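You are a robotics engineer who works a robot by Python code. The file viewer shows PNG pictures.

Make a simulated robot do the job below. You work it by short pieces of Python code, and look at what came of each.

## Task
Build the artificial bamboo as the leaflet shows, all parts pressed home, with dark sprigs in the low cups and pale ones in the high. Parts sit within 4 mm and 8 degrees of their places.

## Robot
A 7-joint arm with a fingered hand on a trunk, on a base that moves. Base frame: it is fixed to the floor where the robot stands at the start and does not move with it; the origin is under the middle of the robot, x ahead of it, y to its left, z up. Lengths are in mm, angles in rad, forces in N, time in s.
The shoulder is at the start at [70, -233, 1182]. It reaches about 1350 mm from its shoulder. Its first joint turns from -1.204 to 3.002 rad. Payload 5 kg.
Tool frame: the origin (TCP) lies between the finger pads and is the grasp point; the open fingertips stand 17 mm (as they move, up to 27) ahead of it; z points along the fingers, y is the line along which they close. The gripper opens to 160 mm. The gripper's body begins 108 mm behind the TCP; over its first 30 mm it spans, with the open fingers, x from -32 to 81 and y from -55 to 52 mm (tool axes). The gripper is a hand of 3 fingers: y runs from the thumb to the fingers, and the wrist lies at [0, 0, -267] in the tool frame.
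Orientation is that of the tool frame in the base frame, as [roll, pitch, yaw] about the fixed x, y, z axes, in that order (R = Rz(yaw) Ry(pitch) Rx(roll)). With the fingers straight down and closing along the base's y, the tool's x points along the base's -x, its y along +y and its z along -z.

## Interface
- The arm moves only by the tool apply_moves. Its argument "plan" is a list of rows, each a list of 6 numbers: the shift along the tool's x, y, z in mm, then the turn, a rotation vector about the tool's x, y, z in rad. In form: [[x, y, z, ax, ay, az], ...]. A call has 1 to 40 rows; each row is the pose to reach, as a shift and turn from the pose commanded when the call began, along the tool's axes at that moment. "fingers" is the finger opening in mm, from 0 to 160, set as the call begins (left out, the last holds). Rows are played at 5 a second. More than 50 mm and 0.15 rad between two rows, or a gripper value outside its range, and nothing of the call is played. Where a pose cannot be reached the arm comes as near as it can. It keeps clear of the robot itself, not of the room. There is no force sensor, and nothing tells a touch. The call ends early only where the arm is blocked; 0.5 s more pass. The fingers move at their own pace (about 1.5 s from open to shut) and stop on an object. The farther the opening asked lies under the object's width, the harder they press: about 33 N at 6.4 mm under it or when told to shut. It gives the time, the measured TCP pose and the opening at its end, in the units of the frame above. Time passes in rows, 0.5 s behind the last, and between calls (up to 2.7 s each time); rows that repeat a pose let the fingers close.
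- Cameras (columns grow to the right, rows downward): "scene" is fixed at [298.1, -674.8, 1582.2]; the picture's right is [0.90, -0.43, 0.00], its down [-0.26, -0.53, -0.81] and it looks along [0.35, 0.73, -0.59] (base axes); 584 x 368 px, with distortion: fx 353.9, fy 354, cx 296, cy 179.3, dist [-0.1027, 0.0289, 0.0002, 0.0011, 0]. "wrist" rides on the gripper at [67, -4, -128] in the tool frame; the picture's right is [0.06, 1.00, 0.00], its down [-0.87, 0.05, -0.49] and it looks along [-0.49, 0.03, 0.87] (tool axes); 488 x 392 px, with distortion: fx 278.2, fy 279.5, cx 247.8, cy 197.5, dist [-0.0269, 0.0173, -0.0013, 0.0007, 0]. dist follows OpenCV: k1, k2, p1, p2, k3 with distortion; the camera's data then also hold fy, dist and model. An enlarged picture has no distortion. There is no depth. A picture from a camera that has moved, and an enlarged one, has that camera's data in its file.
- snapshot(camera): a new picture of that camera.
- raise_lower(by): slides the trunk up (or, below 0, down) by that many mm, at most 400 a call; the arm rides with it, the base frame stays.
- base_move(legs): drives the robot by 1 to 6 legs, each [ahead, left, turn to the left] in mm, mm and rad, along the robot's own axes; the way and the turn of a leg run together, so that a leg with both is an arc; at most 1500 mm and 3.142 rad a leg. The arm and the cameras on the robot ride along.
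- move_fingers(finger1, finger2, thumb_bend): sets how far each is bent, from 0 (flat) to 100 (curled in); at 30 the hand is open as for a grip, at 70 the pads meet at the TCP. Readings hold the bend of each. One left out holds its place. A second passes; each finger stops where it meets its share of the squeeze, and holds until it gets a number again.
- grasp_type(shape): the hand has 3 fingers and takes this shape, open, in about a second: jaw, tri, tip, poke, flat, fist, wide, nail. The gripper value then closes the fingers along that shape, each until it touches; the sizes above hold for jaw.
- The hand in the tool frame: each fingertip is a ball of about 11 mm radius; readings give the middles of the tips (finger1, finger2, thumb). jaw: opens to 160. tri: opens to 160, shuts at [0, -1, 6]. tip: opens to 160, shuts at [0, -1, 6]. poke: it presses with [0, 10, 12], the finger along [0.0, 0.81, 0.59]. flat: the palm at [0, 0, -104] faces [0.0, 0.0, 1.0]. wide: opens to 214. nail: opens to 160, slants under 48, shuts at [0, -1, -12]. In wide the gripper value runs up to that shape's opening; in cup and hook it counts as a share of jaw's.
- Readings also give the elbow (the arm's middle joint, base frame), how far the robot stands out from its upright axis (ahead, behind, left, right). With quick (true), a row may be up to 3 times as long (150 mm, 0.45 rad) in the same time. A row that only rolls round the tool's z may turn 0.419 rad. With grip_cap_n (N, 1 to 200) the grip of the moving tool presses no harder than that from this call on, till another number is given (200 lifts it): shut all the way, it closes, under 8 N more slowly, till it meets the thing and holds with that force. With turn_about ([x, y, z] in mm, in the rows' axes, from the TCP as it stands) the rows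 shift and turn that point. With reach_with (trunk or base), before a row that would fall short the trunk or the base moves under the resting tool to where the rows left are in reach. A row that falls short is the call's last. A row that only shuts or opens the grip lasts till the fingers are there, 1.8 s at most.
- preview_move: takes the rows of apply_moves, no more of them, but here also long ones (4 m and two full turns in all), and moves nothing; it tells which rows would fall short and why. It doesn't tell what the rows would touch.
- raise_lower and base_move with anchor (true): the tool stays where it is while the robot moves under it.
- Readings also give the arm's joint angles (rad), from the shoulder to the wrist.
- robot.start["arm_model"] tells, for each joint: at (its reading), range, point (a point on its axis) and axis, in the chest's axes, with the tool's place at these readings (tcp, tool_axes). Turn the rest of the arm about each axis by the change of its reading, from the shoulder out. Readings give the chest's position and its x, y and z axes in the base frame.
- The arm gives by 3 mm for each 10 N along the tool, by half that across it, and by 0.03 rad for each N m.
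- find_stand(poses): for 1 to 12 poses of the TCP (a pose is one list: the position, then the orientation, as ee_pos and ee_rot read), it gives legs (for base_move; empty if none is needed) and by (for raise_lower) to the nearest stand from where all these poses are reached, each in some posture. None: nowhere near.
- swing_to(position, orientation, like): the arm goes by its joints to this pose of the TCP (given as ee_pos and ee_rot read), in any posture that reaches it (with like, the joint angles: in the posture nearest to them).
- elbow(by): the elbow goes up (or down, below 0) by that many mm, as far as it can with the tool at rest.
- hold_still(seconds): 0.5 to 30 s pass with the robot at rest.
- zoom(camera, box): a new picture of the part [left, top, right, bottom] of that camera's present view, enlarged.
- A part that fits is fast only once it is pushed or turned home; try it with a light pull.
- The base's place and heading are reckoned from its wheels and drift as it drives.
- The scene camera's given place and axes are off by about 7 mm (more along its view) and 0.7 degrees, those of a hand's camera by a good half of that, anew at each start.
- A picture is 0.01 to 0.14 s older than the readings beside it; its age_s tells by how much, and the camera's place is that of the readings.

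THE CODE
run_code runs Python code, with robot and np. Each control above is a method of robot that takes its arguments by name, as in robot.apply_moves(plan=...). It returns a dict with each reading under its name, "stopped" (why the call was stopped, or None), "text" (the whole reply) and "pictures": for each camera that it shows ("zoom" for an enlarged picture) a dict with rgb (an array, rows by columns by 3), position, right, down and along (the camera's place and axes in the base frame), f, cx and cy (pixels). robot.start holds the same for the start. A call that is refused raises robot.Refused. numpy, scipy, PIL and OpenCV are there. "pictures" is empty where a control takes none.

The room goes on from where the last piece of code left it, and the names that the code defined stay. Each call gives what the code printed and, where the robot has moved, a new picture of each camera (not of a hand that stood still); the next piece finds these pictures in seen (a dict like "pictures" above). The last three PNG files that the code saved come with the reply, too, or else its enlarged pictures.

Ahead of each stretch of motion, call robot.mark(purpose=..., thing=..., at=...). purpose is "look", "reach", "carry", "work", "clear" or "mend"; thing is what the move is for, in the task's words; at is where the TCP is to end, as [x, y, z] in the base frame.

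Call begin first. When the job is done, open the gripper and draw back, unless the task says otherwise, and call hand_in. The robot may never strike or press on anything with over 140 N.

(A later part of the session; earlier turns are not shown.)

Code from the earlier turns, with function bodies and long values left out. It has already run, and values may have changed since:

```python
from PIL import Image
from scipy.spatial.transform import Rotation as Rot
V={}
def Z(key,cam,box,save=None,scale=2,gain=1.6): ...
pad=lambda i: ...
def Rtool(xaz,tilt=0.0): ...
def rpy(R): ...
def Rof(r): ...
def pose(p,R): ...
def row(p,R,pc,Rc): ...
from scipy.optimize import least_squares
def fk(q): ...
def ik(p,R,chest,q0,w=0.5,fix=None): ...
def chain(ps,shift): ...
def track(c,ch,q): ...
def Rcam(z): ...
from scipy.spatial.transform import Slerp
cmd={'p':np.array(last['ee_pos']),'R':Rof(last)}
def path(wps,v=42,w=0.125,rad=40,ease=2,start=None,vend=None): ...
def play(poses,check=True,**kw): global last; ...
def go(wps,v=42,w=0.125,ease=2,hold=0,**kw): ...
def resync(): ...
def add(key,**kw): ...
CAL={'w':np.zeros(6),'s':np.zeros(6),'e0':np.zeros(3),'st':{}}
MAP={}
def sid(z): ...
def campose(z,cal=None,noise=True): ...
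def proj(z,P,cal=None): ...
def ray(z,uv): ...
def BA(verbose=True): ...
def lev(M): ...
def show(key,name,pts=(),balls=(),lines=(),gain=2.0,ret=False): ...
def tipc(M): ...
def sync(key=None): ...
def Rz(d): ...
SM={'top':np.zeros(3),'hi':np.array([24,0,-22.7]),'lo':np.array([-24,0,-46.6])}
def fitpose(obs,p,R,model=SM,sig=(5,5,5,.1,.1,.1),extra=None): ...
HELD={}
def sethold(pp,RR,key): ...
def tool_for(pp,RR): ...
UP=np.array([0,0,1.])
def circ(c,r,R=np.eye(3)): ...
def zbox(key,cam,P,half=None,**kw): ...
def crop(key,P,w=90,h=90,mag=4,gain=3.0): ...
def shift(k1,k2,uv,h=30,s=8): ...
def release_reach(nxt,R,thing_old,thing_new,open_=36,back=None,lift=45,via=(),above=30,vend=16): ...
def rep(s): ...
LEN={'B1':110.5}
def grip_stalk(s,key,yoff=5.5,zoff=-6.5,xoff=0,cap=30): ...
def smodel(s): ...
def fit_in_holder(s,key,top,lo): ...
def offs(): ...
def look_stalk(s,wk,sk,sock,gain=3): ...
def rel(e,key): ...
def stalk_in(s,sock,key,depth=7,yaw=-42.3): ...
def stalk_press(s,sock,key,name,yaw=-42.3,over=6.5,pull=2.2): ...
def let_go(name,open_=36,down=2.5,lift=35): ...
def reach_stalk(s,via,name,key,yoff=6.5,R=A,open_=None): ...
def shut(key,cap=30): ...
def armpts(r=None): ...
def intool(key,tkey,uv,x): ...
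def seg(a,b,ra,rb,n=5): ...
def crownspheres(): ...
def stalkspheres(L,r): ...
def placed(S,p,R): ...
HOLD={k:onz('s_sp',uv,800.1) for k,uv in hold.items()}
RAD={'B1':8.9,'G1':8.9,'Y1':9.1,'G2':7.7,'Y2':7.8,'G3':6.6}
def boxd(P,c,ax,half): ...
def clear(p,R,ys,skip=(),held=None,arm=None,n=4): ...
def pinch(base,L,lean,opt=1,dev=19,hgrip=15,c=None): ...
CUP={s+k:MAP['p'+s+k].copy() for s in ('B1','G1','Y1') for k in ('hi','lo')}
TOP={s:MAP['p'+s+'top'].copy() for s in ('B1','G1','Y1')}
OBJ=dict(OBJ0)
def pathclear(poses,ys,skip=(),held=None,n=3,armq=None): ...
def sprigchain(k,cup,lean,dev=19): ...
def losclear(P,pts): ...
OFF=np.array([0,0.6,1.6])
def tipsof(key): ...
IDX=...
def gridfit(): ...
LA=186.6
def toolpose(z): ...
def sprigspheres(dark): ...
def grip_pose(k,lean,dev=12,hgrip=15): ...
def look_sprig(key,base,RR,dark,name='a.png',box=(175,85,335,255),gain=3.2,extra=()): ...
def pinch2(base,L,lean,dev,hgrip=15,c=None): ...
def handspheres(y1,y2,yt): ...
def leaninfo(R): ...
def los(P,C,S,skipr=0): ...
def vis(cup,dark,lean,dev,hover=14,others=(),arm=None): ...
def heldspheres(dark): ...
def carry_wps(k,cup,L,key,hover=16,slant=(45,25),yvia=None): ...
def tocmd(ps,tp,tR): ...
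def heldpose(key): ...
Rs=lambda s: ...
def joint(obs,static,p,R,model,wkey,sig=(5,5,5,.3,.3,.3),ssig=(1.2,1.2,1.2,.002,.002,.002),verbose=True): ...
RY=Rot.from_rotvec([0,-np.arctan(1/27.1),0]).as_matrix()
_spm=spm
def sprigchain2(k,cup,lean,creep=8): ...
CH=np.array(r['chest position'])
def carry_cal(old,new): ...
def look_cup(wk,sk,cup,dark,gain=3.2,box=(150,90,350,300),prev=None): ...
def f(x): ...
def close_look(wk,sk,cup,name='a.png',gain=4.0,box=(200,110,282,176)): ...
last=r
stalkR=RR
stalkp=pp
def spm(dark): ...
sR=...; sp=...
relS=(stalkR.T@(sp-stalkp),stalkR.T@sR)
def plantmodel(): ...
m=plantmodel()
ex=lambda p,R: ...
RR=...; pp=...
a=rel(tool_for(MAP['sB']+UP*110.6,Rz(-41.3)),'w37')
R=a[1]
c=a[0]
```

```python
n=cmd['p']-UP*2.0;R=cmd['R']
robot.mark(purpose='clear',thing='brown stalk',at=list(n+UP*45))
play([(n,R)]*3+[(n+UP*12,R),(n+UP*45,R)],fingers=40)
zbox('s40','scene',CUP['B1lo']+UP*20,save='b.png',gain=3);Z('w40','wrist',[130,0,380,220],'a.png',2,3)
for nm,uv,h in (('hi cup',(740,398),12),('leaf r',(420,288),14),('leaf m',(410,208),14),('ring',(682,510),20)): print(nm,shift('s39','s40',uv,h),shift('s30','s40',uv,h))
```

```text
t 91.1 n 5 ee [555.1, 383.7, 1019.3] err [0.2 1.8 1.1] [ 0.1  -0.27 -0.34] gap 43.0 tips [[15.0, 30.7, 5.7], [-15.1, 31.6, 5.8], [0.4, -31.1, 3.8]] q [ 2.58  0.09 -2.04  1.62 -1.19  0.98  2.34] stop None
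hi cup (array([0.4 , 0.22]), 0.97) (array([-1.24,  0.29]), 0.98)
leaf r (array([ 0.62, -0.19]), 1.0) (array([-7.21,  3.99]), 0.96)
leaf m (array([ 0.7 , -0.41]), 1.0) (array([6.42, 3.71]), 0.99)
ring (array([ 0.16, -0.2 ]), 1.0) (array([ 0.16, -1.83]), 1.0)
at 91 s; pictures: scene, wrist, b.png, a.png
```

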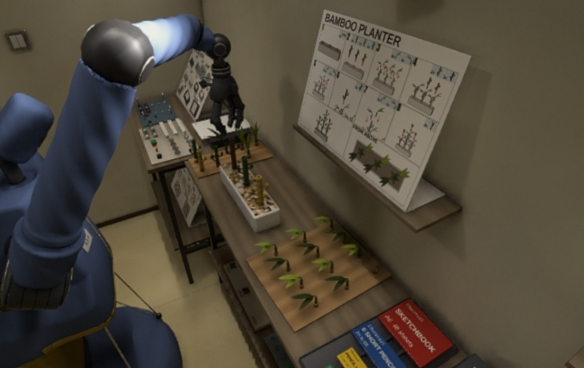

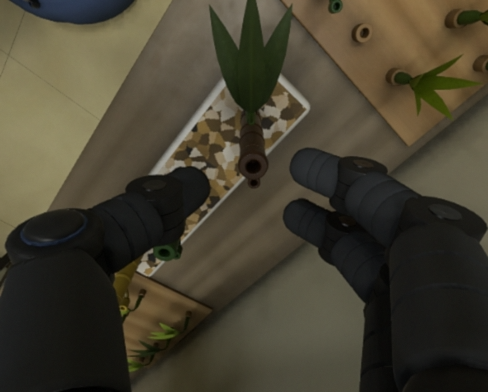

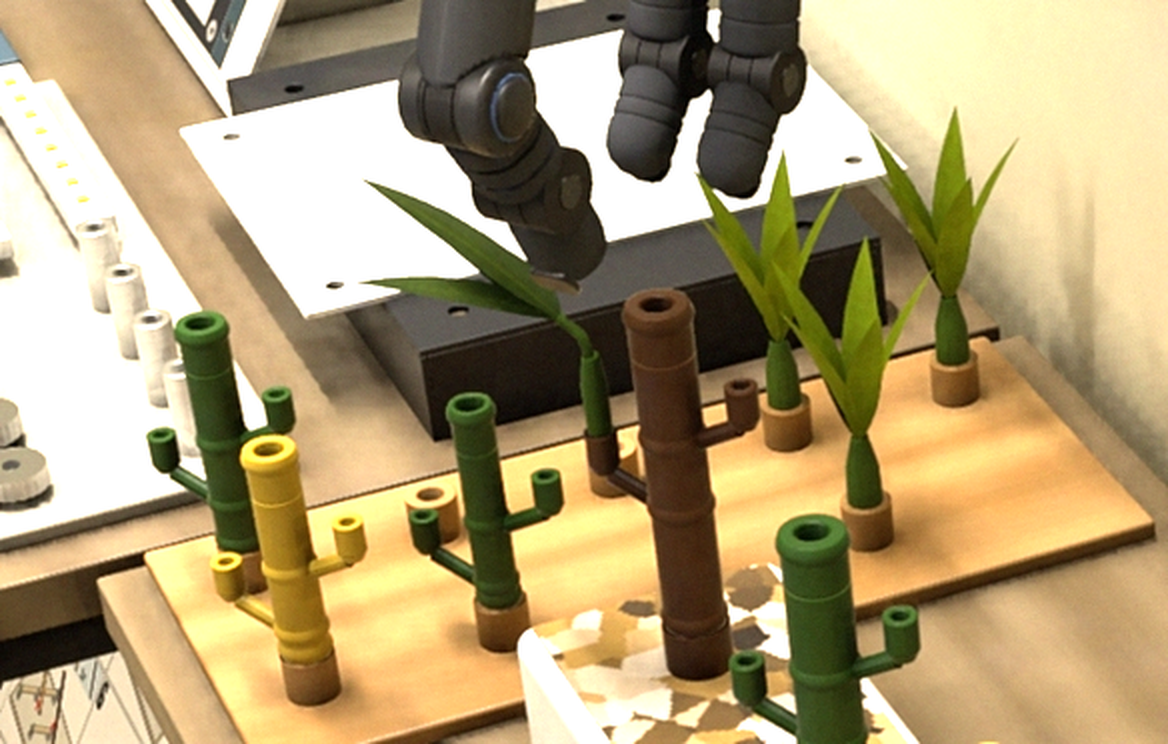

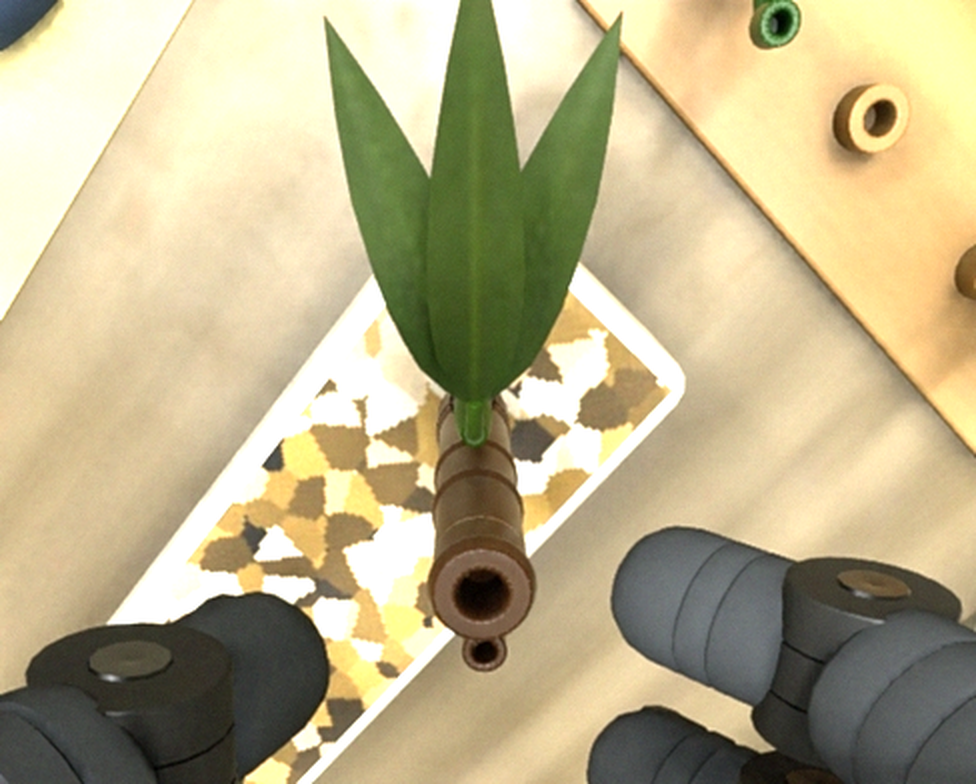

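```python
pp,RR=fitpose([('w40','top',(482,595),2),('w40','hi',(485,652),2),('s40','top',(657,303)),('s40','hi',(740,387))],MAP['pB1top'],Rz(-41),m,extra=ex)
TOP['B1']=pp;CUP['B1hi']=pp+RR@SM['hi'];CUP['B1lo']=pp+RR@SM['lo'];print(CUP['B1hi']);stalkp,stalkR=pp,RR
sp,sR=fitpose([('w40','r',(324,15),3),('w40','l',(622,11),3),('w40','b',(475,402),3),('s40','t',(589,355)),('s40','m',(365,180),3),('s40','r',(362,282),3)],CUP['B1lo'],Rz(136),spm(1),extra=lambda p,R:(p-CUP['B1lo'])/.7)
OBJ['B1']=placed(stalkspheres(LEN['B1']+14,RAD['B1']),stalkp,stalkR);OBJ['d6']=placed(sprigspheres(1)[3:],sp,sR)
V['s_spA']=None;Z('s_spA','scene',[240,205,400,335])
BREF={}
def board_update(key='s_spB',ks=None,verbose=True):
    """slide of the sprig board since the start, from the holders in the scene picture"""
    Z(key,'scene',[240,205,400,335]);A_=[];B_=[]
    for k in ks or IDX:
        u=proj('s_sp',HOLD0[k]-UP*6);s=shift('s_sp',key,u,7,10)
        if s and s[1]>.9: A_.append(HOLD0[k]);B_.append((key,u+s[0]))
    def T(x,P): return (np.array(P)-HOLD0['d2'])@Rz(x[2]).T+HOLD0['d2']+[x[0],x[1],0]
    s=least_squares(lambda x:np.concatenate([proj(k,T(x,a)-UP*6)-u for a,(k,u) in zip(A_,B_)]),np.zeros(3),loss='soft_l1',f_scale=.5)
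    print('board',s.x,len(A_),np.abs(s.fun).max().round(1))
    for k in IDX: HOLD[k]=T(s.x,HOLD0[k])
    global LA;LA=186.6+s.x[2]
    for k in LEFT: OBJ[k]=placed(sprigspheres(k[0]=='d'),HOLD[k],Rz(LA))
HOLD0={k:v.copy() for k,v in HOLD.items()};LEFT=[k for k in IDX if k!='d6']
board_update();print(HOLD['d5'],HOLD['d6'])
show('s_spB','a.png',pts=list(HOLD.values()),gain=2.2)
```

```text
fit [559.17 384.36 979.45] tilt [0.15 0.18] yaw -43.0 sd [0.27 0.31 0.27] [0.31 0.29 1.08] res [-0.1 -0.5 -1.   0.3  0.6  0.5  0.5 -1.9 -0.4  0.3 -1. ]
[576.67 367.92 956.75]
fit [541.29 400.31 931.7 ] tilt [0.07 0.62] yaw 135.1 sd [0.45 0.62 0.39] [1.   0.77 0.53] res [ 0.9  0.4 -0.5  0.4 -0.3 -0.1  0.8 -0.9 -1.2 -0.8 -2.2 -0.1 -0.3 -0.4 -1.6]
board [-1.07  1.11  0.16] 9 0.1
[ 674.37 -199.82  800.04] [ 774.07 -188.88  800.04]
at 91 s; pictures: a.png
```

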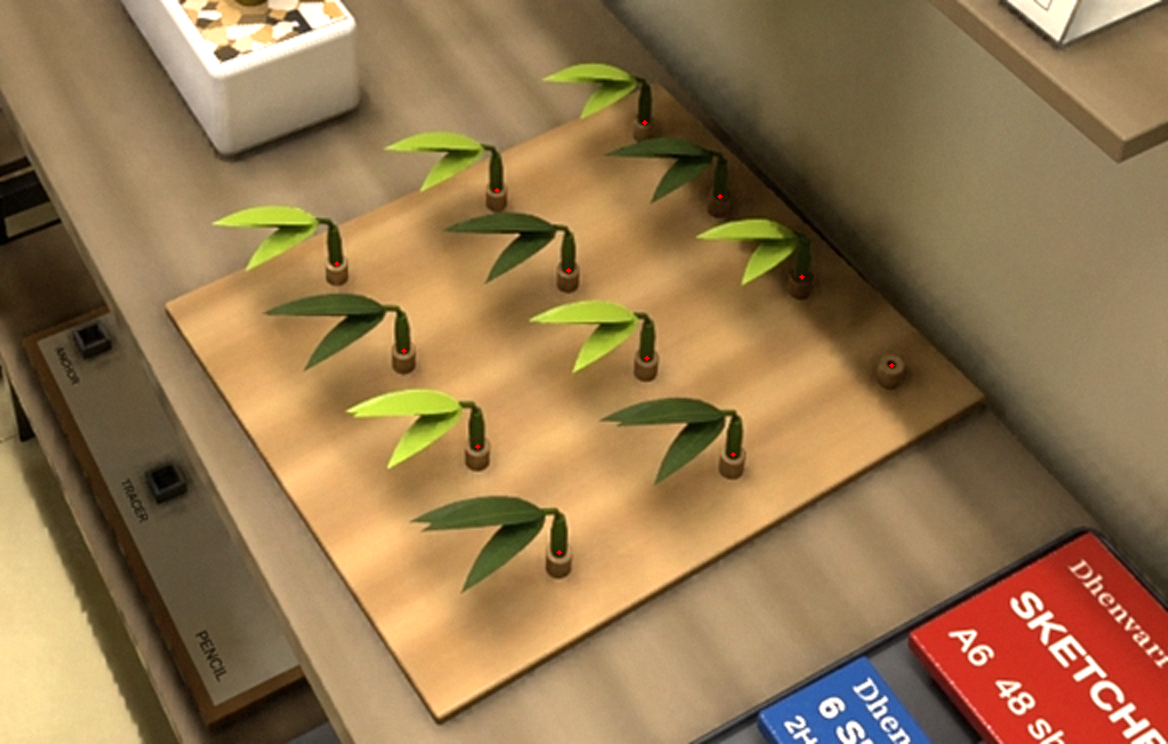

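```python
UAX=np.array([14.7,20,-1.5]);UAX/=np.linalg.norm(UAX);CPT=np.array([7.3,-0.3,4.0]);ROLL=14
def pinch2(base,L,lean,dev,hgrip=15,c=None):
    w=np.cross([0,0,-1.],UAX);w/=np.linalg.norm(w);w*=np.sign(w[0]);up=np.cross(UAX,w);up*=-np.sign(up[2])
    a=np.radians(lean);s=up*np.cos(a)-w*np.sin(a);w2=w*np.cos(a)+up*np.sin(a)
    R=Rz(L-dev-np.degrees(np.arctan2(UAX[1],UAX[0])))@np.column_stack([UAX,w2,s]).T
    return np.array(base)+UP*hgrip-R@(CPT if c is None else c),R
def grip_pose(k,lean,dev,hgrip=15.5): return pinch2(HOLD[k]+Rz(LA)[:,0]*.55,LA,lean,dev-ROLL,hgrip)
for lean in (24,30):
  for y in (23,30,36):
    p,R=grip_pose('d5',lean,20);dA=UP*np.cos(np.radians(12))+Rz(LA+10)[:,0]*np.sin(np.radians(12))
    print(lean,y,leaninfo(R),pathclear([(p+dA*s,R) for s in range(0,91,10)],(y,y,-y-1),n=3),clear(*pinch2(CUP['G1lo'],138,lean+5,20),(9,y,-10),n=3))
```

```text
24 23 (24, 209) [(0.7, 'f1', 'p5'), (4.2, 'f1', 'd5'), (10.4, 'th', 'd5')] [(-6.1, 'f2', 'G1'), (2.8, 'th', 'G1'), (6.2, 'f1', 'G1')]
24 30 (24, 209) [(-2.4, 'f1', 'p5'), (10.5, 'f1', 'd5'), (12.2, 'th', 'table')] [(0.8, 'f2', 'G1'), (2.8, 'th', 'G1'), (6.2, 'f1', 'G1')]
24 36 (24, 209) [(-5.8, 'f1', 'p5'), (11.0, 'th', 'table'), (13.3, 'f2', 'p6')] [(2.8, 'th', 'G1'), (6.2, 'f1', 'G1'), (6.6, 'f2', 'G1')]
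30 23 (30, 210) [(1.1, 'f1', 'p5'), (4.2, 'f1', 'd5'), (10.3, 'th', 'd5')] [(-6.3, 'f2', 'G1'), (2.9, 'th', 'G1'), (6.1, 'f1', 'G1')]
30 30 (30, 210) [(-2.2, 'f1', 'p5'), (10.4, 'f1', 'd5'), (11.0, 'th', 'table')] [(-0.1, 'f2', 'G1'), (2.9, 'th', 'G1'), (6.1, 'f1', 'G1')]
30 36 (30, 210) [(-5.7, 'f1', 'p5'), (9.4, 'th', 'table'), (15.8, 'f1', 'd5')] [(2.9, 'th', 'G1'), (5.5, 'f2', 'G1'), (6.1, 'f1', 'G1')]
at 91 s; pictures: none, as the robot has not moved
```

```python
def reach_sprig(k,lean,dev,via,key,short=12,slant=12,open_=22,cap=14,dry=False,far=95):
    p,R=grip_pose(k,lean,dev);dA=UP*np.cos(np.radians(slant))+Rz(LA+10)[:,0]*np.sin(np.radians(slant))
    sl=Slerp([0,1],Rot.from_matrix([cmd['R'],R]))
    w=[(np.array(v,float),sl(s).as_matrix()) for v,s in via]+[(p+dA*far+[-12,4,0],R),(p+dA*50,R,30),(p+dA*short,R,18)]
    st_=(cmd['p']+OFF,cmd['R']);ps=path(w,start=st_);y=11+open_/2
    print(len(ps),pathclear(path(w,start=st_,v=15,w=.05,ease=5)[2:],(y,y,-y-1),n=5,armq=np.array(last['joint angles'])))
    if dry: print(robot.preview_move(plan=[row(a-OFF,b,cmd['p'],cmd['R']) for a,b in ps])['text'].split('\n')[0]);return
    robot.mark(purpose='reach',thing='dark sprig' if k[0]=='d' else 'pale sprig',at=list(p))
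    play([(a-OFF,b) for a,b in ps],fingers=open_,grip_cap_n=cap)
    look_sprig(key,HOLD[k],Rz(LA)@RY.T,k[0]=='d',box=(150,70,370,260),gain=2.8)
OFF=np.array([0,1.,1.5])
reach_sprig('d5',28,20,[([556,330,1030],.1),([560,60,1010],.6)],'w41')
```

```text
21 [(3.3, 'f1', 'd5'), (5.9, 'f1', 'p5'), (9.6, 'th', 'd5'), (16.5, 'f2', 'd5'), (23.9, 'f1', 'B1')]
t 96.4 n 21 ee [676.5, -201.5, 834.5] err [0.1 1.1 2.1] [ 0.04 -0.1  -0.07] gap 22.1 tips [[14.7, 21.4, 6.5], [-15.1, 20.9, 5.7], [-0.8, -23.3, 4.7]] q [ 2.4   1.18 -2.15  1.86 -1.18  0.26  0.72] stop None
w41 {'h': [404.0, 294.0], 't': [445.0, 433.0], 'b': [464.0, 452.0], 'l': [769.0, 65.0], 'r': [241.0, 137.0], 'm': [619.0, 233.0], 'peg': [394.0, 260.0]}
at 96 s; pictures: scene, wrist, a.png
```

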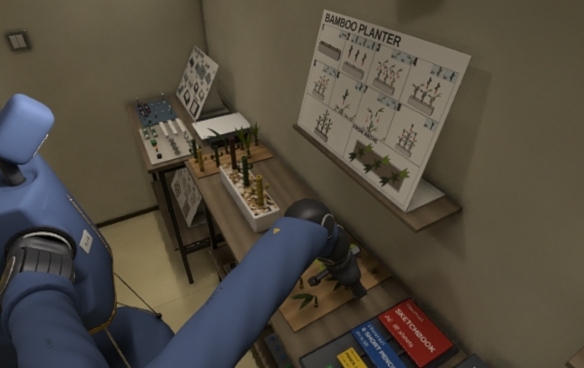

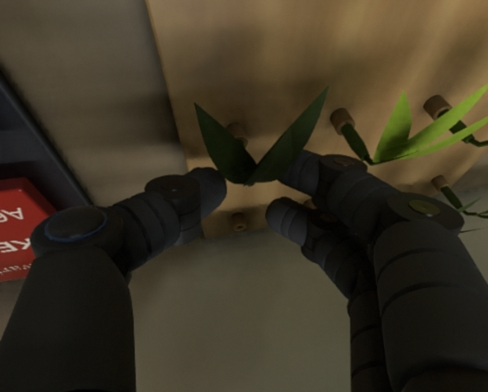

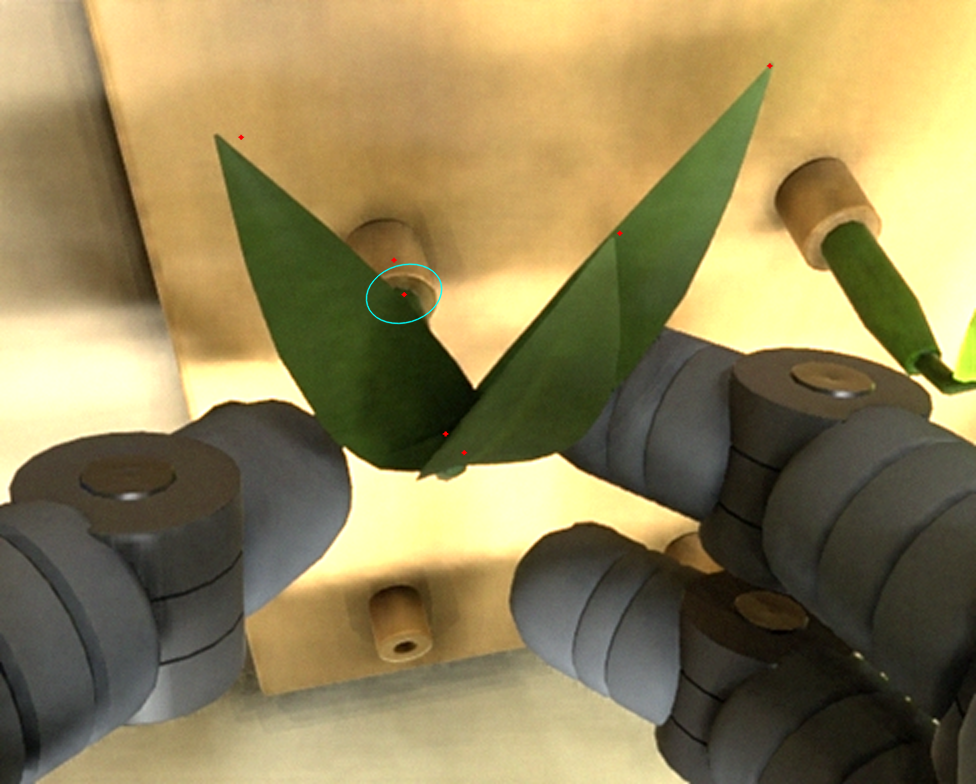

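```python
def station(key,static,ssig=(2,2,2,.005,.005,.005)):
    S=sid(V[key])
    def f(x):
        CAL['st'][S]=x.copy();return np.concatenate([x/np.array(ssig)]+[(proj(o[0],o[1])-o[2])/(o[3] if len(o)>3 else 1.5) for o in static])
    s=least_squares(f,np.zeros(6),x_scale=ssig);f(s.x);print('cam',s.x[:3],np.degrees(s.x[3:]),s.fun[6:].round(1).tolist())
station('w41',[('w41',HOLD['d5'],(399,303),2.5),('w41',HOLD['p5'],(843,238)),('w41',HOLD['d6'],(405,646)),('w41',HOLD['p5']+Rz(LA)@[1,0,27.1],(927,361),2.5)])
print({n:(proj('w41',HOLD['d5']+Rz(LA)@v)).round().tolist() for n,v in _spm(1).items()})
e=grip_pose('d5',28,20);a=rel(e,'w41');go([(a[0],a[1],7)],ease=1)
Z('w42','wrist',[150,70,370,260]);carry_cal('w41','w42');look_sprig('w42',HOLD['d5'],Rz(LA)@RY.T,1,box=(150,70,370,260),gain=2.8)
print(proj('w42',HOLD['p5']),proj('w42',HOLD['d6']))
```

```text
cam [ 0.86  0.7  -1.55] [0.06 0.24 0.19] [-0.2, 0.0, -0.2, -0.4, 0.5, -0.4, 0.0, 1.1]
{'h': [398.0, 303.0], 't': [440.0, 444.0], 'b': [459.0, 464.0], 'l': [774.0, 61.0], 'r': [228.0, 134.0], 'm': [621.0, 232.0], 'peg': [388.0, 266.0]}
t 97.3 n 3 ee [676.7, -200.2, 821.8] err [-0.6  2.2  1.9] [ 0.11 -0.2  -0.31] gap 22.1 tips [[14.7, 21.4, 6.5], [-15.1, 20.9, 5.7], [-0.8, -23.3, 4.7]] q [ 2.38  1.19 -2.15  1.88 -1.16  0.23  0.74] stop None
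w42 {'h': [415.0, 380.0], 't': [460.0, 539.0], 'b': [481.0, 570.0], 'l': [833.0, 208.0], 'r': [235.0, 302.0], 'm': [677.0, 461.0], 'peg': [404.0, 341.0]}
[883.56 304.78] [421.26 705.19]
at 97 s; pictures: scene, wrist, a.png
```

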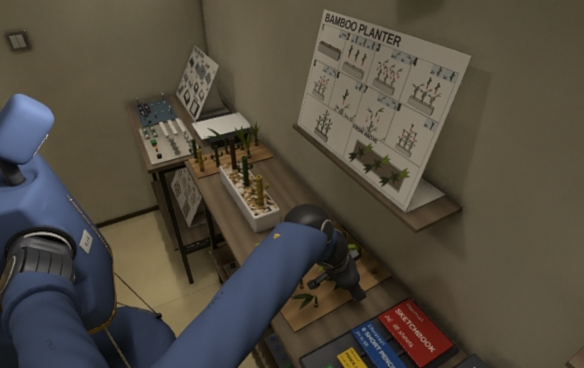

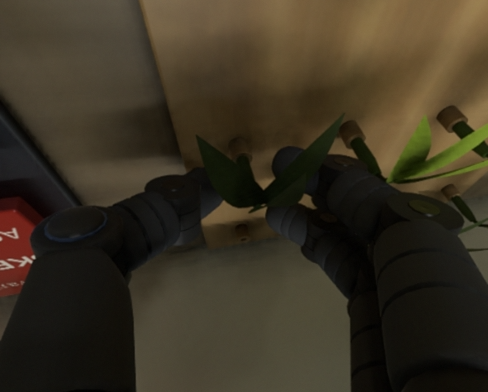

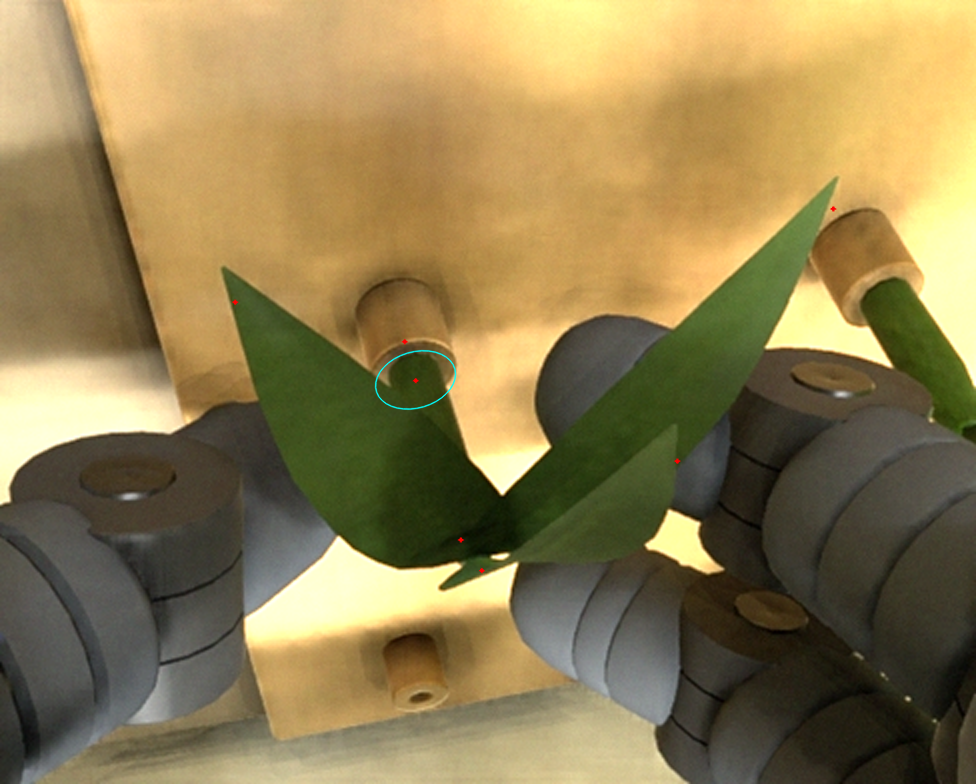

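```python
def spm(dark):
    m={k:RY@v for k,v in _spm(dark).items()};m['peg']=np.array([0,0,-7.6]);return m
def stem_in_tool(key,k,h=15.5):
    tp,tR=toolpose(key);g=tR.T@(HOLD[k]+Rz(LA)[:,0]*.55+UP*h-tp);s=tR.T@UP;d=g-CPT;al=d@s;d=d-s*al;w=np.cross(s,UAX);w*=np.sign(w[0])
    print('stem pt',g,'grip height',round(h-al,1),'along pinch',round(d@UAX,1),'across',round(d@w,1));return d@UAX,d@w,tR@w,tR@UAX
station('w42',[('w42',HOLD['d5'],(414,370),2),('w42',HOLD['p5'],(882,293)),('w42',HOLD['d6'],(420,696))]+[('w42',HOLD['d5']+Rz(LA)@_spm(1)[n],uv,8) for n,uv in (('r',(222,265)),('l',(838,175)),('m',(678,423)))])
du,dw,wv,uv_=stem_in_tool('w42','d5')
def do_pinch(key,k,f1=80,th=71,roll=None):
    global last
    r=robot.move_fingers(finger1=f1,thumb_bend=th);last=r;print(r['bend'],r['fingertips'],r['t'])
    Z(key+'p','wrist',[150,90,350,300]);carry_cal(key,key+'p')
    look_sprig(key+'p',HOLD[k],Rz(LA+ROLL)@RY.T,k[0]=='d',box=(150,90,350,300),gain=2.8)
if abs(dw)<1.1 and abs(du)<1.6: do_pinch('w42','d5')
```

```text
cam [ 1.43  0.92 -0.62] [0.08 0.07 0.11] [-0.3, -0.7, 0.1, 0.2, 0.3, 0.2, 0.6, 0.6, -0.3, 0.1, -0.2, 0.0]
stem pt [ 6.71 -0.59  2.91] grip height 14.4 along pinch -0.5 across 0.3
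[72.0, 65.0, 70.0] [[15.1, 7.3, 2.2], [-15.1, 20.9, 5.7], [0.7, -11.2, 4.3]] 98.6
w42p {'h': [462.0, 255.0], 't': [501.0, 399.0], 'b': [504.0, 430.0], 'l': [634.0, 79.0], 'r': [99.0, 266.0], 'm': [379.0, 384.0], 'peg': [453.0, 220.0]}
at 99 s; pictures: scene, wrist, a.png
```

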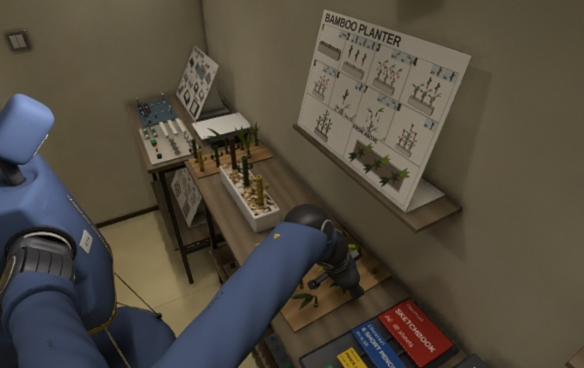

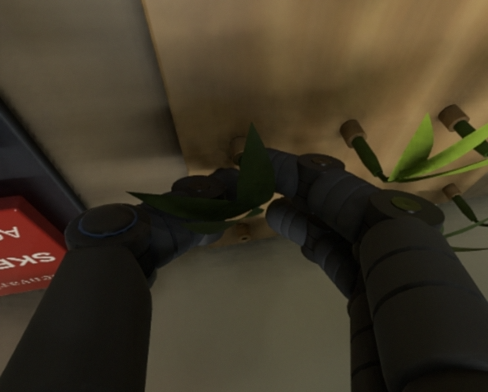

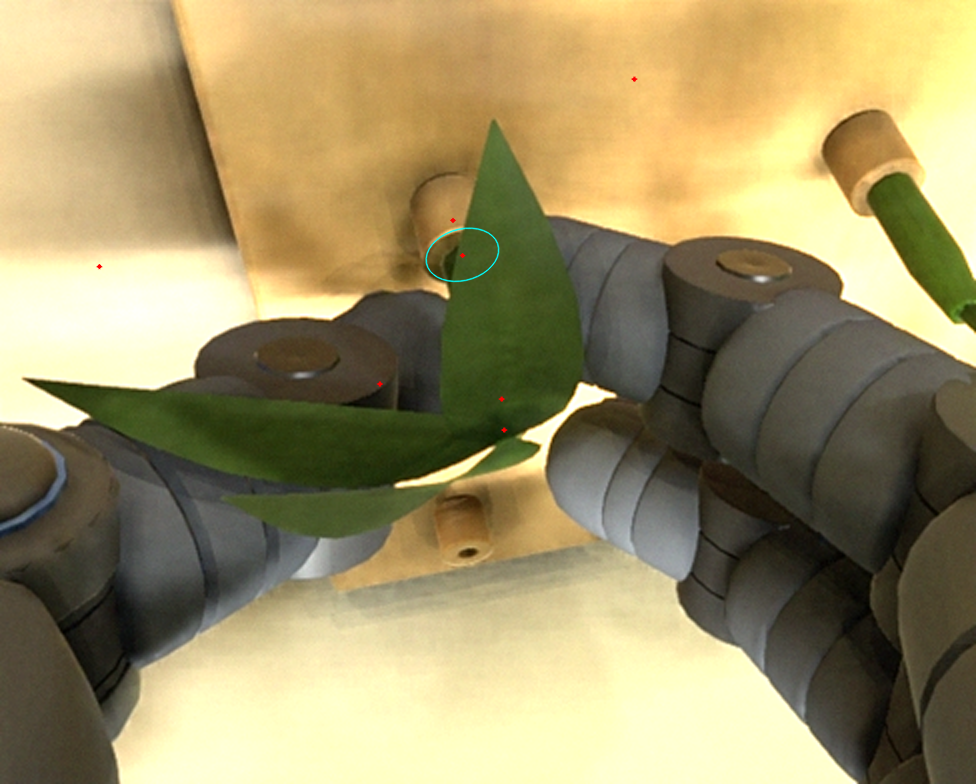

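```python
def fit_pinched(key,k,obs,roll=22):
    b=HOLD[k]+UP*.8
    pp,RR=fitpose([(key,)+o for o in obs],HOLD[k],Rz(LA+roll),spm(k[0]=='d'),sig=(3,3,3,.2,.2,.4),extra=lambda p,R:(p-b)/np.array([.7,.7,1.]))
    sethold(pp,RR,key);tp,tR=toolpose(key);print('grip pt',tR.T@(pp+RR[:,2]*15-tp),'stem',HELD['R'][:,2],'line.stem',((np.array(last['fingertips'][0])-np.array(last['fingertips'][2]))@HELD['R'][:,2]).round(1));return pp,RR
pp,RR=fit_pinched('w42p','d5',[('l',(494,119),2),('r',(22,378),3),('m',(220,497),4)])
def place_info(cup,L,y2=45):
    p,R=tool_for(CUP[cup],Rz(L));q,e,pts=ik(p,R,CH,np.array([2.6,0.1,-2,2,-1.3,.3,2.8]) if L<200 else np.array([2.3,.3,-2.1,1.7,-1.1,.9,-.7]),w=1)
    print(cup,leaninfo(R),q,round(e,1),clear(p,R,(7,y2,-11),arm=pts,skip=[k for k in IDX if k not in LEFT and np.linalg.norm(OBJ[k][0,:2]-HOLD[k][:2])<10],n=5))
LEFT.remove('d5');place_info('G1lo',138)
```

```text
fit [ 674.03 -199.73  801.34] tilt [-2.03  1.29] yaw -148.9 sd [0.48 0.5  0.64] [0.34 0.46 0.36] res [-0.3  0.2 -0.1 -0.2  0.5 -0.2 -0.5  0.1  0.5]
grip pt [7.2  0.64 2.34] stem [-0.38  0.26 -0.89] line.stem 1.1
G1lo (27, 140) [ 2.56  0.13 -2.    1.97 -1.35  0.49  2.92] 0.0 [(4.4, 'th', 'G1'), (5.2, 'f1', 'G1'), (10.4, 'f2', 'G1'), (37.4, 'f1', 'B1'), (43.7, 'cam', 'd6')]
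at 99 s; pictures: none, as the robot has not moved
```

```python
import inspect, time
print({k:v for k,v in last.items() if k not in('pictures','text')})
print(cmd,OFF,CH,HELD,UAX,CPT,ROLL,LA)
Z('s_full','scene',[0,0,584,368],save='a.png',gain=2.2)
Z('w_full','wrist',[0,0,488,392],save='b.png',gain=2.5)
```

```text
{'stopped': None, 't': 98.6, 'ee_pos': [677.1, -200.7, 822.0], 'ee_rot': [2.883, 0.431, 3.073], 'finger_gap': 9.3, 'shape': 'fingers', 'bend': [72.0, 65.0, 70.0], 'fingertips': [[15.1, 7.3, 2.2], [-15.1, 20.9, 5.7], [0.7, -11.2, 4.3]], 'joint angles': [2.379, 1.192, -2.15, 1.878, -1.159, 0.23, 0.733], 'elbow': [146.2, -475.3, 1088.3], 'trunk travel left (down, up)': [-322.0, 618.0], 'robot x, y, heading': [-104.4, 269.3, -0.004], 'stands out': [812.0, 280.0, 280.0, 843.0], 'chest position': [-99.4, 263.2, 930.8], 'chest axes': [[1.0, -0.0023, -0.0033], [0.0024, 1.0, 0.0058], [0.0033, -0.0058, 1.0]]}
{'p': array([ 677.28, -202.38,  819.93]), 'R': array([[-0.91, -0.05,  0.41],
       [ 0.06,  0.97,  0.23],
       [-0.41,  0.23, -0.88]])} [0.  1.  1.5] [-98.9 269.2 931.9] {'p': array([12.91, -3.22, 15.67]), 'R': array([[ 0.75, -0.53, -0.38],
       [-0.47, -0.85,  0.26],
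       [-0.46, -0.02, -0.89]])} [ 0.59  0.8  -0.06] [ 7.3 -0.3  4. ] 14 186.75611392953112
at 99 s; pictures: a.png, b.png
```

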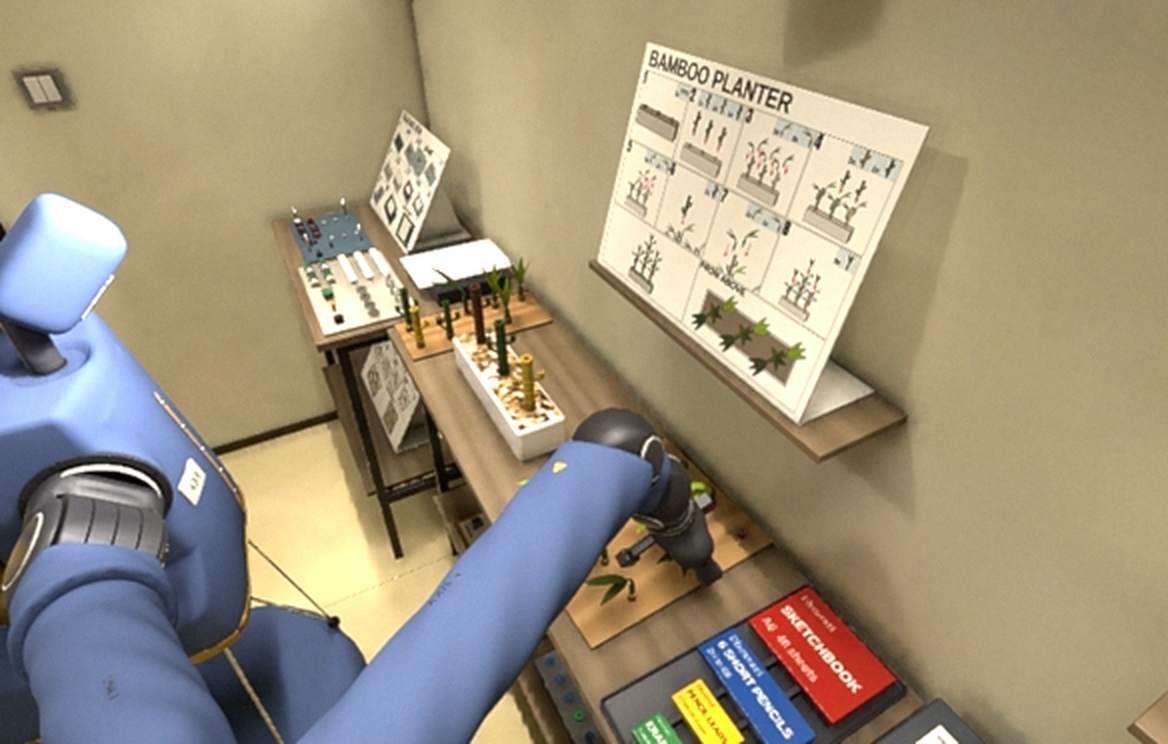

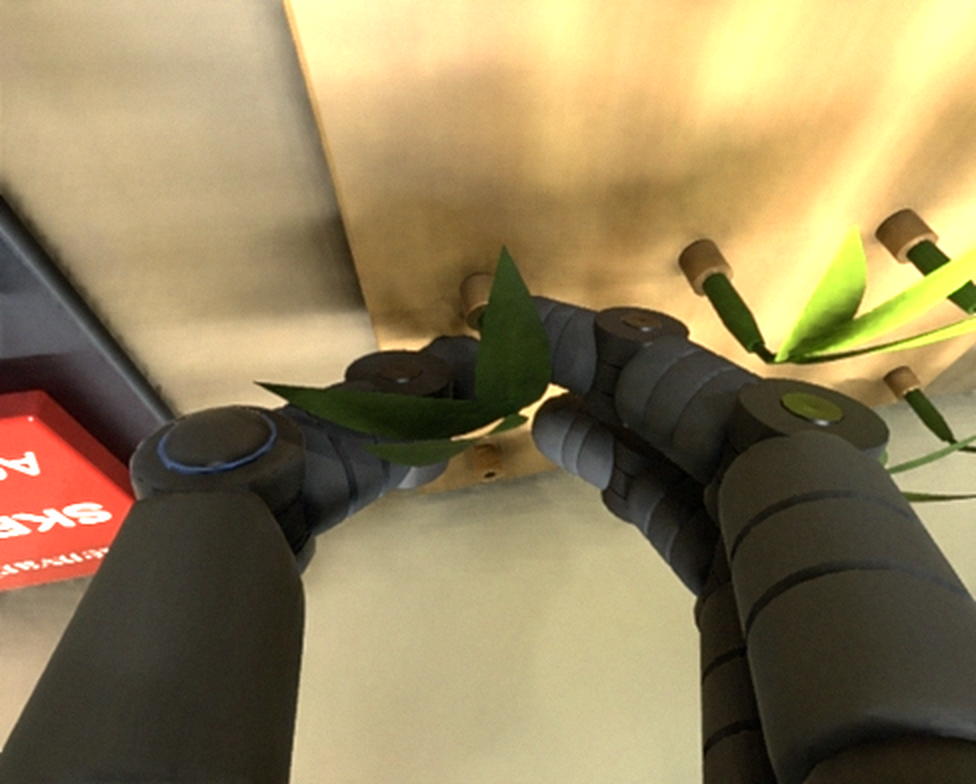

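```python
tp,tR=toolpose('w42p');print(tp,cmd['p']+OFF)
print(clear(tp,tR,(7,43,-11),skip=('d5',),n=5))
w,e,Rs,tp,tR=carry_wps('d5','G1lo',138,'w42p',hover=18)
print(w[0][0],w[1][0],w[2][0],e[0],leaninfo(e[1]))
Lv=Rz(138)[:,0]
e=(e[0]+Lv*3,e[1])
for vias in ([((545,-60,985),.25),((490,90,1020),.62)],[((560,-70,975),.25),((505,80,1020),.62)]):
    W=list(w)+[(np.array(v,float),Rs(s)) for v,s in vias]+[(e[0]+[-40,-45,58],Rs(.93)),(e[0]+Lv*12+UP*28,e[1],25),(e[0],e[1],14)]
    ps=path(W,start=(tp,tR));print(len(ps))
    pd=path(W,start=(tp,tR),v=15,w=.05,ease=5)
    print(pathclear(pd[5:],(7,43,-11),skip=('d5',),held=heldspheres(True),n=7,armq=np.array(last['joint angles'])))
    pc=tocmd(ps,tp,tR);print(robot.preview_move(plan=[row(a,b,cmd['p'],cmd['R']) for a,b in pc])['text'].split('\n')[0])
print(np.degrees(np.linalg.norm(Rot.from_matrix(tR.T@e[1]).as_rotvec())))
```

```text
[ 679.1  -200.97  821.23] [ 677.28 -201.38  821.43]
[(6.9, 'f1', 'p5'), (13.2, 'f2', 'p6'), (15.2, 'th', 'table'), (16.7, 'f1', 'table'), (18.1, 'f2', 'p5')]
[ 678.57 -200.63  836.21] [ 667.1  -200.97  881.23] [ 639.1  -190.97  933.23] [547.37 278.93 955.95] (27, 140)
23
[(6.1, 'held', 'G1'), (7.9, 'f2', 'G1'), (8.6, 'th', 'G1'), (11.8, 'f1', 'G1'), (30.3, 'f2', 'p6'), (31.6, 'f1', 'p5'), (39.6, 'f2', 'p5')]
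every row is in reach
23
[(6.1, 'held', 'G1'), (7.9, 'f2', 'G1'), (8.6, 'th', 'G1'), (11.8, 'f1', 'G1'), (30.9, 'f2', 'p6'), (32.1, 'f1', 'p5'), (40.0, 'f2', 'p5')]
every row is in reach
73.15072364300887
at 99 s; pictures: scene, wrist
```

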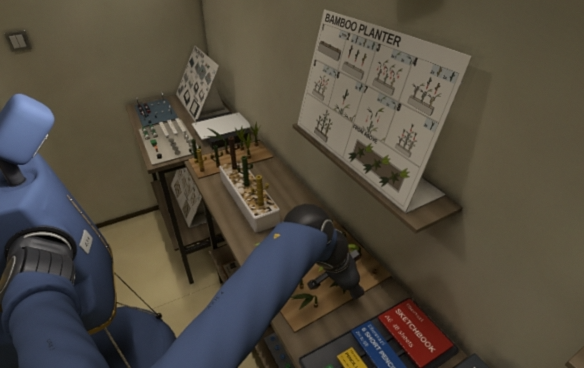

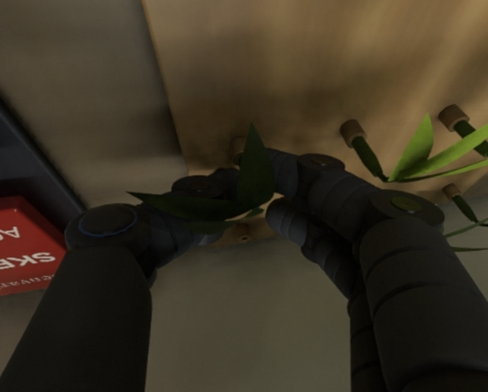

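```python
robot.mark(purpose='carry',thing='dark sprig',at=list(tool_for(CUP['G1lo'],Rz(138))[0]))
r=robot.move_fingers(finger2=54);last=r;print(r['bend'],r['fingertips'])
vias=[((560,-70,975),.25),((505,80,1020),.62)]
W=list(w)+[(np.array(v,float),Rs(s)) for v,s in vias]+[(e[0]+[-40,-45,58],Rs(.93)),(e[0]+Lv*12+UP*28,e[1],25),(e[0],e[1],14)]
play(tocmd(path(W,start=(tp,tR)),tp,tR))
```

```text
[72.0, 58.0, 69.0] [[14.5, 8.5, 0.2], [-15.7, 34.7, 7.4], [0.2, -12.4, 3.4]]
t 105.3 n 23 ee [544.7, 281.3, 955.7] err [1.4 1.8 1. ] [ 0.01 -0.07  0.23] gap 9.1 tips [[14.5, 8.5, 0.2], [-14.7, 36.3, 7.1], [0.2, -12.4, 3.4]] q [ 2.65  0.11 -2.06  1.97 -1.27  0.55  2.92] stop None
at 105 s; pictures: scene, wrist
```

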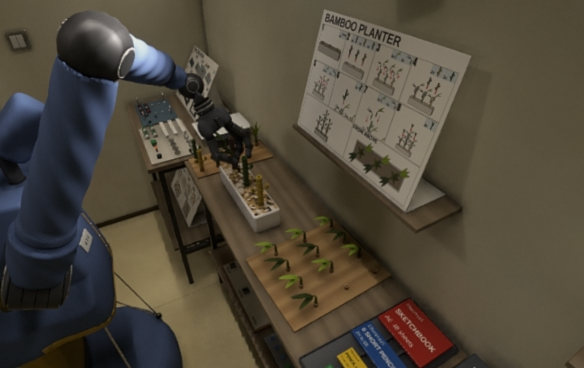

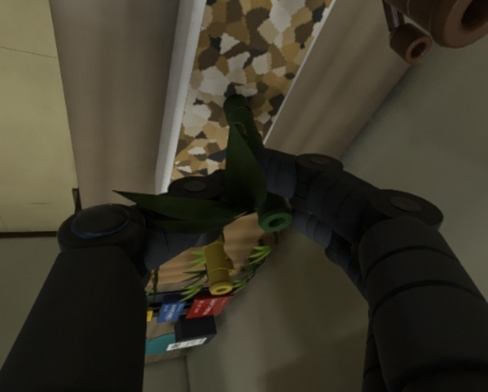

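```python
pp,RR=look_cup('w43','s43','G1lo',True,gain=3.5,box=(120,80,340,290))
print(pp,pp-CUP['G1lo'])
```

```text
w43 {'h': [540, 297], 't': [587, 441], 'b': [582, 478], 'l': [569, 157], 'r': [98, 415], 'm': [297, 533], 'peg': [528, 262]} cup [526. 225.]
s43 {'h': [581, 381], 't': [572, 298], 'b': [541, 262], 'l': [378, 154], 'r': [313, 227], 'm': [314, 113], 'peg': [584, 404]} cup [597. 434.]
[544.89 285.93 936.09] [-2.42  0.99 17.8 ]
at 105 s; pictures: a.png, b.png
```

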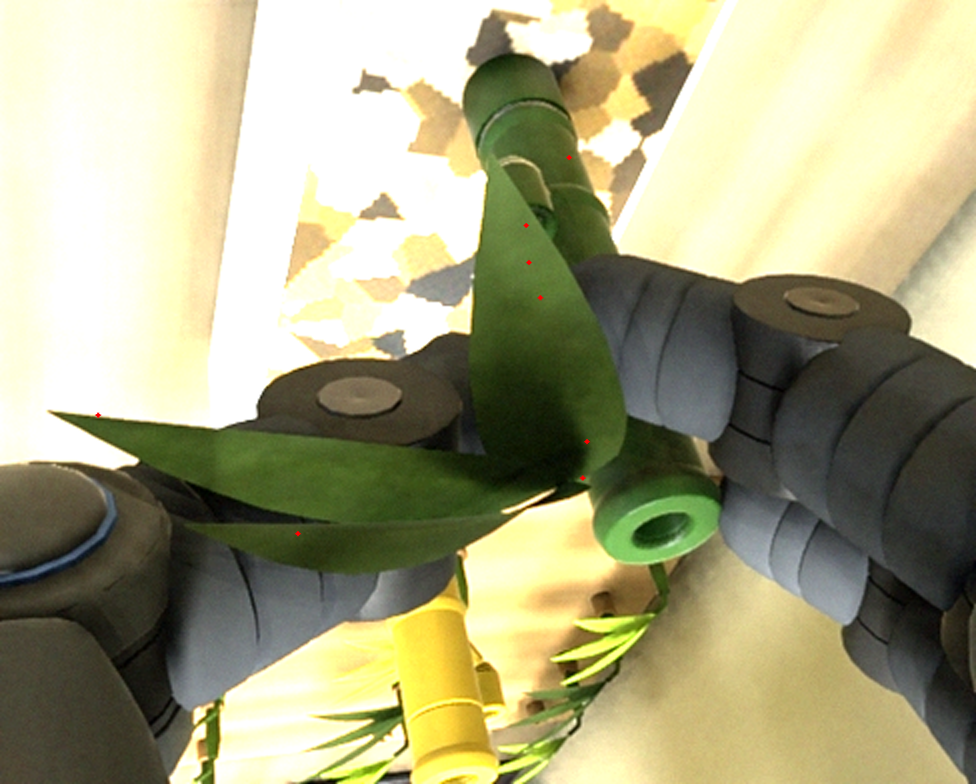

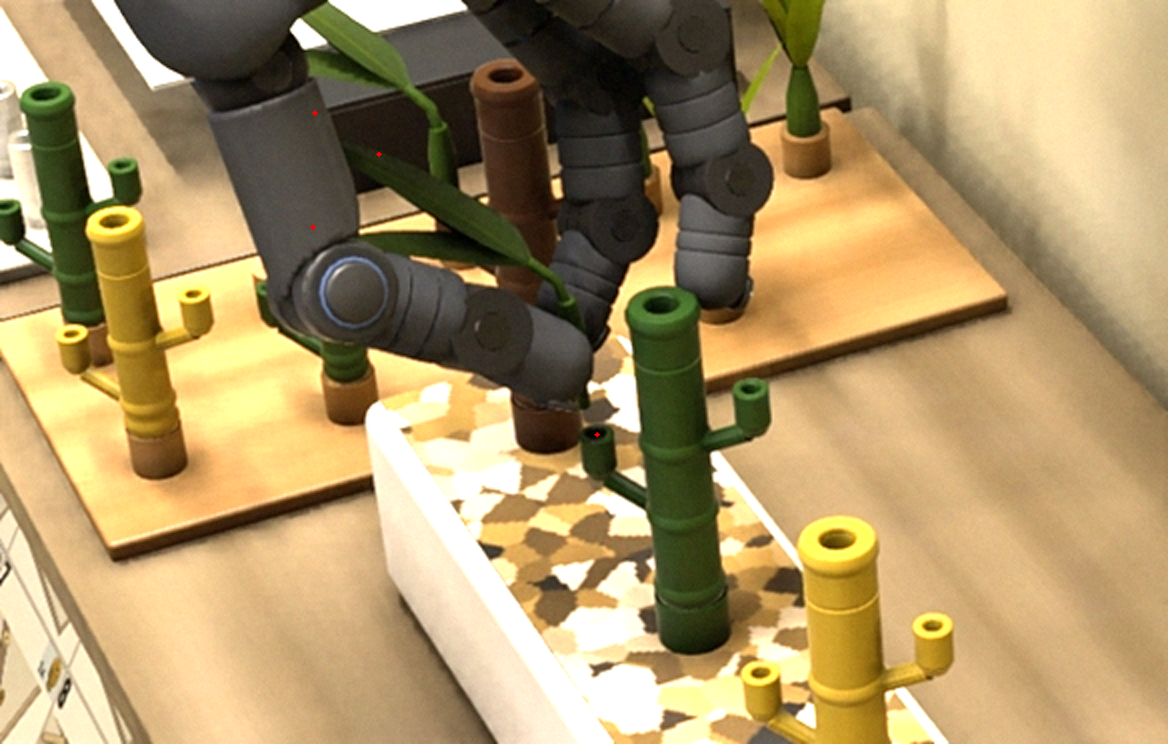

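```python
im=crop('s43',CUP['G1lo']+UP*28+Lv*8,w=130,h=130,mag=8,gain=4.5);Image.fromarray(im).save('a.png')
u=proj('s43',CUP['G1lo']+UP*28+Lv*8);print(u)
Z('w43b','wrist',[200,100,300,180],save='b.png',gain=4)
print(spm(True))
```

```text
[560.6  345.38]
{'h': array([0., 0., 0.]), 't': array([ 0.  ,  0.  , 27.12]), 'b': array([ 8.03,  0.  , 37.32]), 'l': array([ 64.28, -20.1 ,  50.5 ]), 'r': array([64.28, 20.1 , 50.5 ]), 'm': array([70.43,  0.  , 73.65]), 'peg': array([ 0. ,  0. , -7.6])}
at 105 s; pictures: a.png, b.png
```

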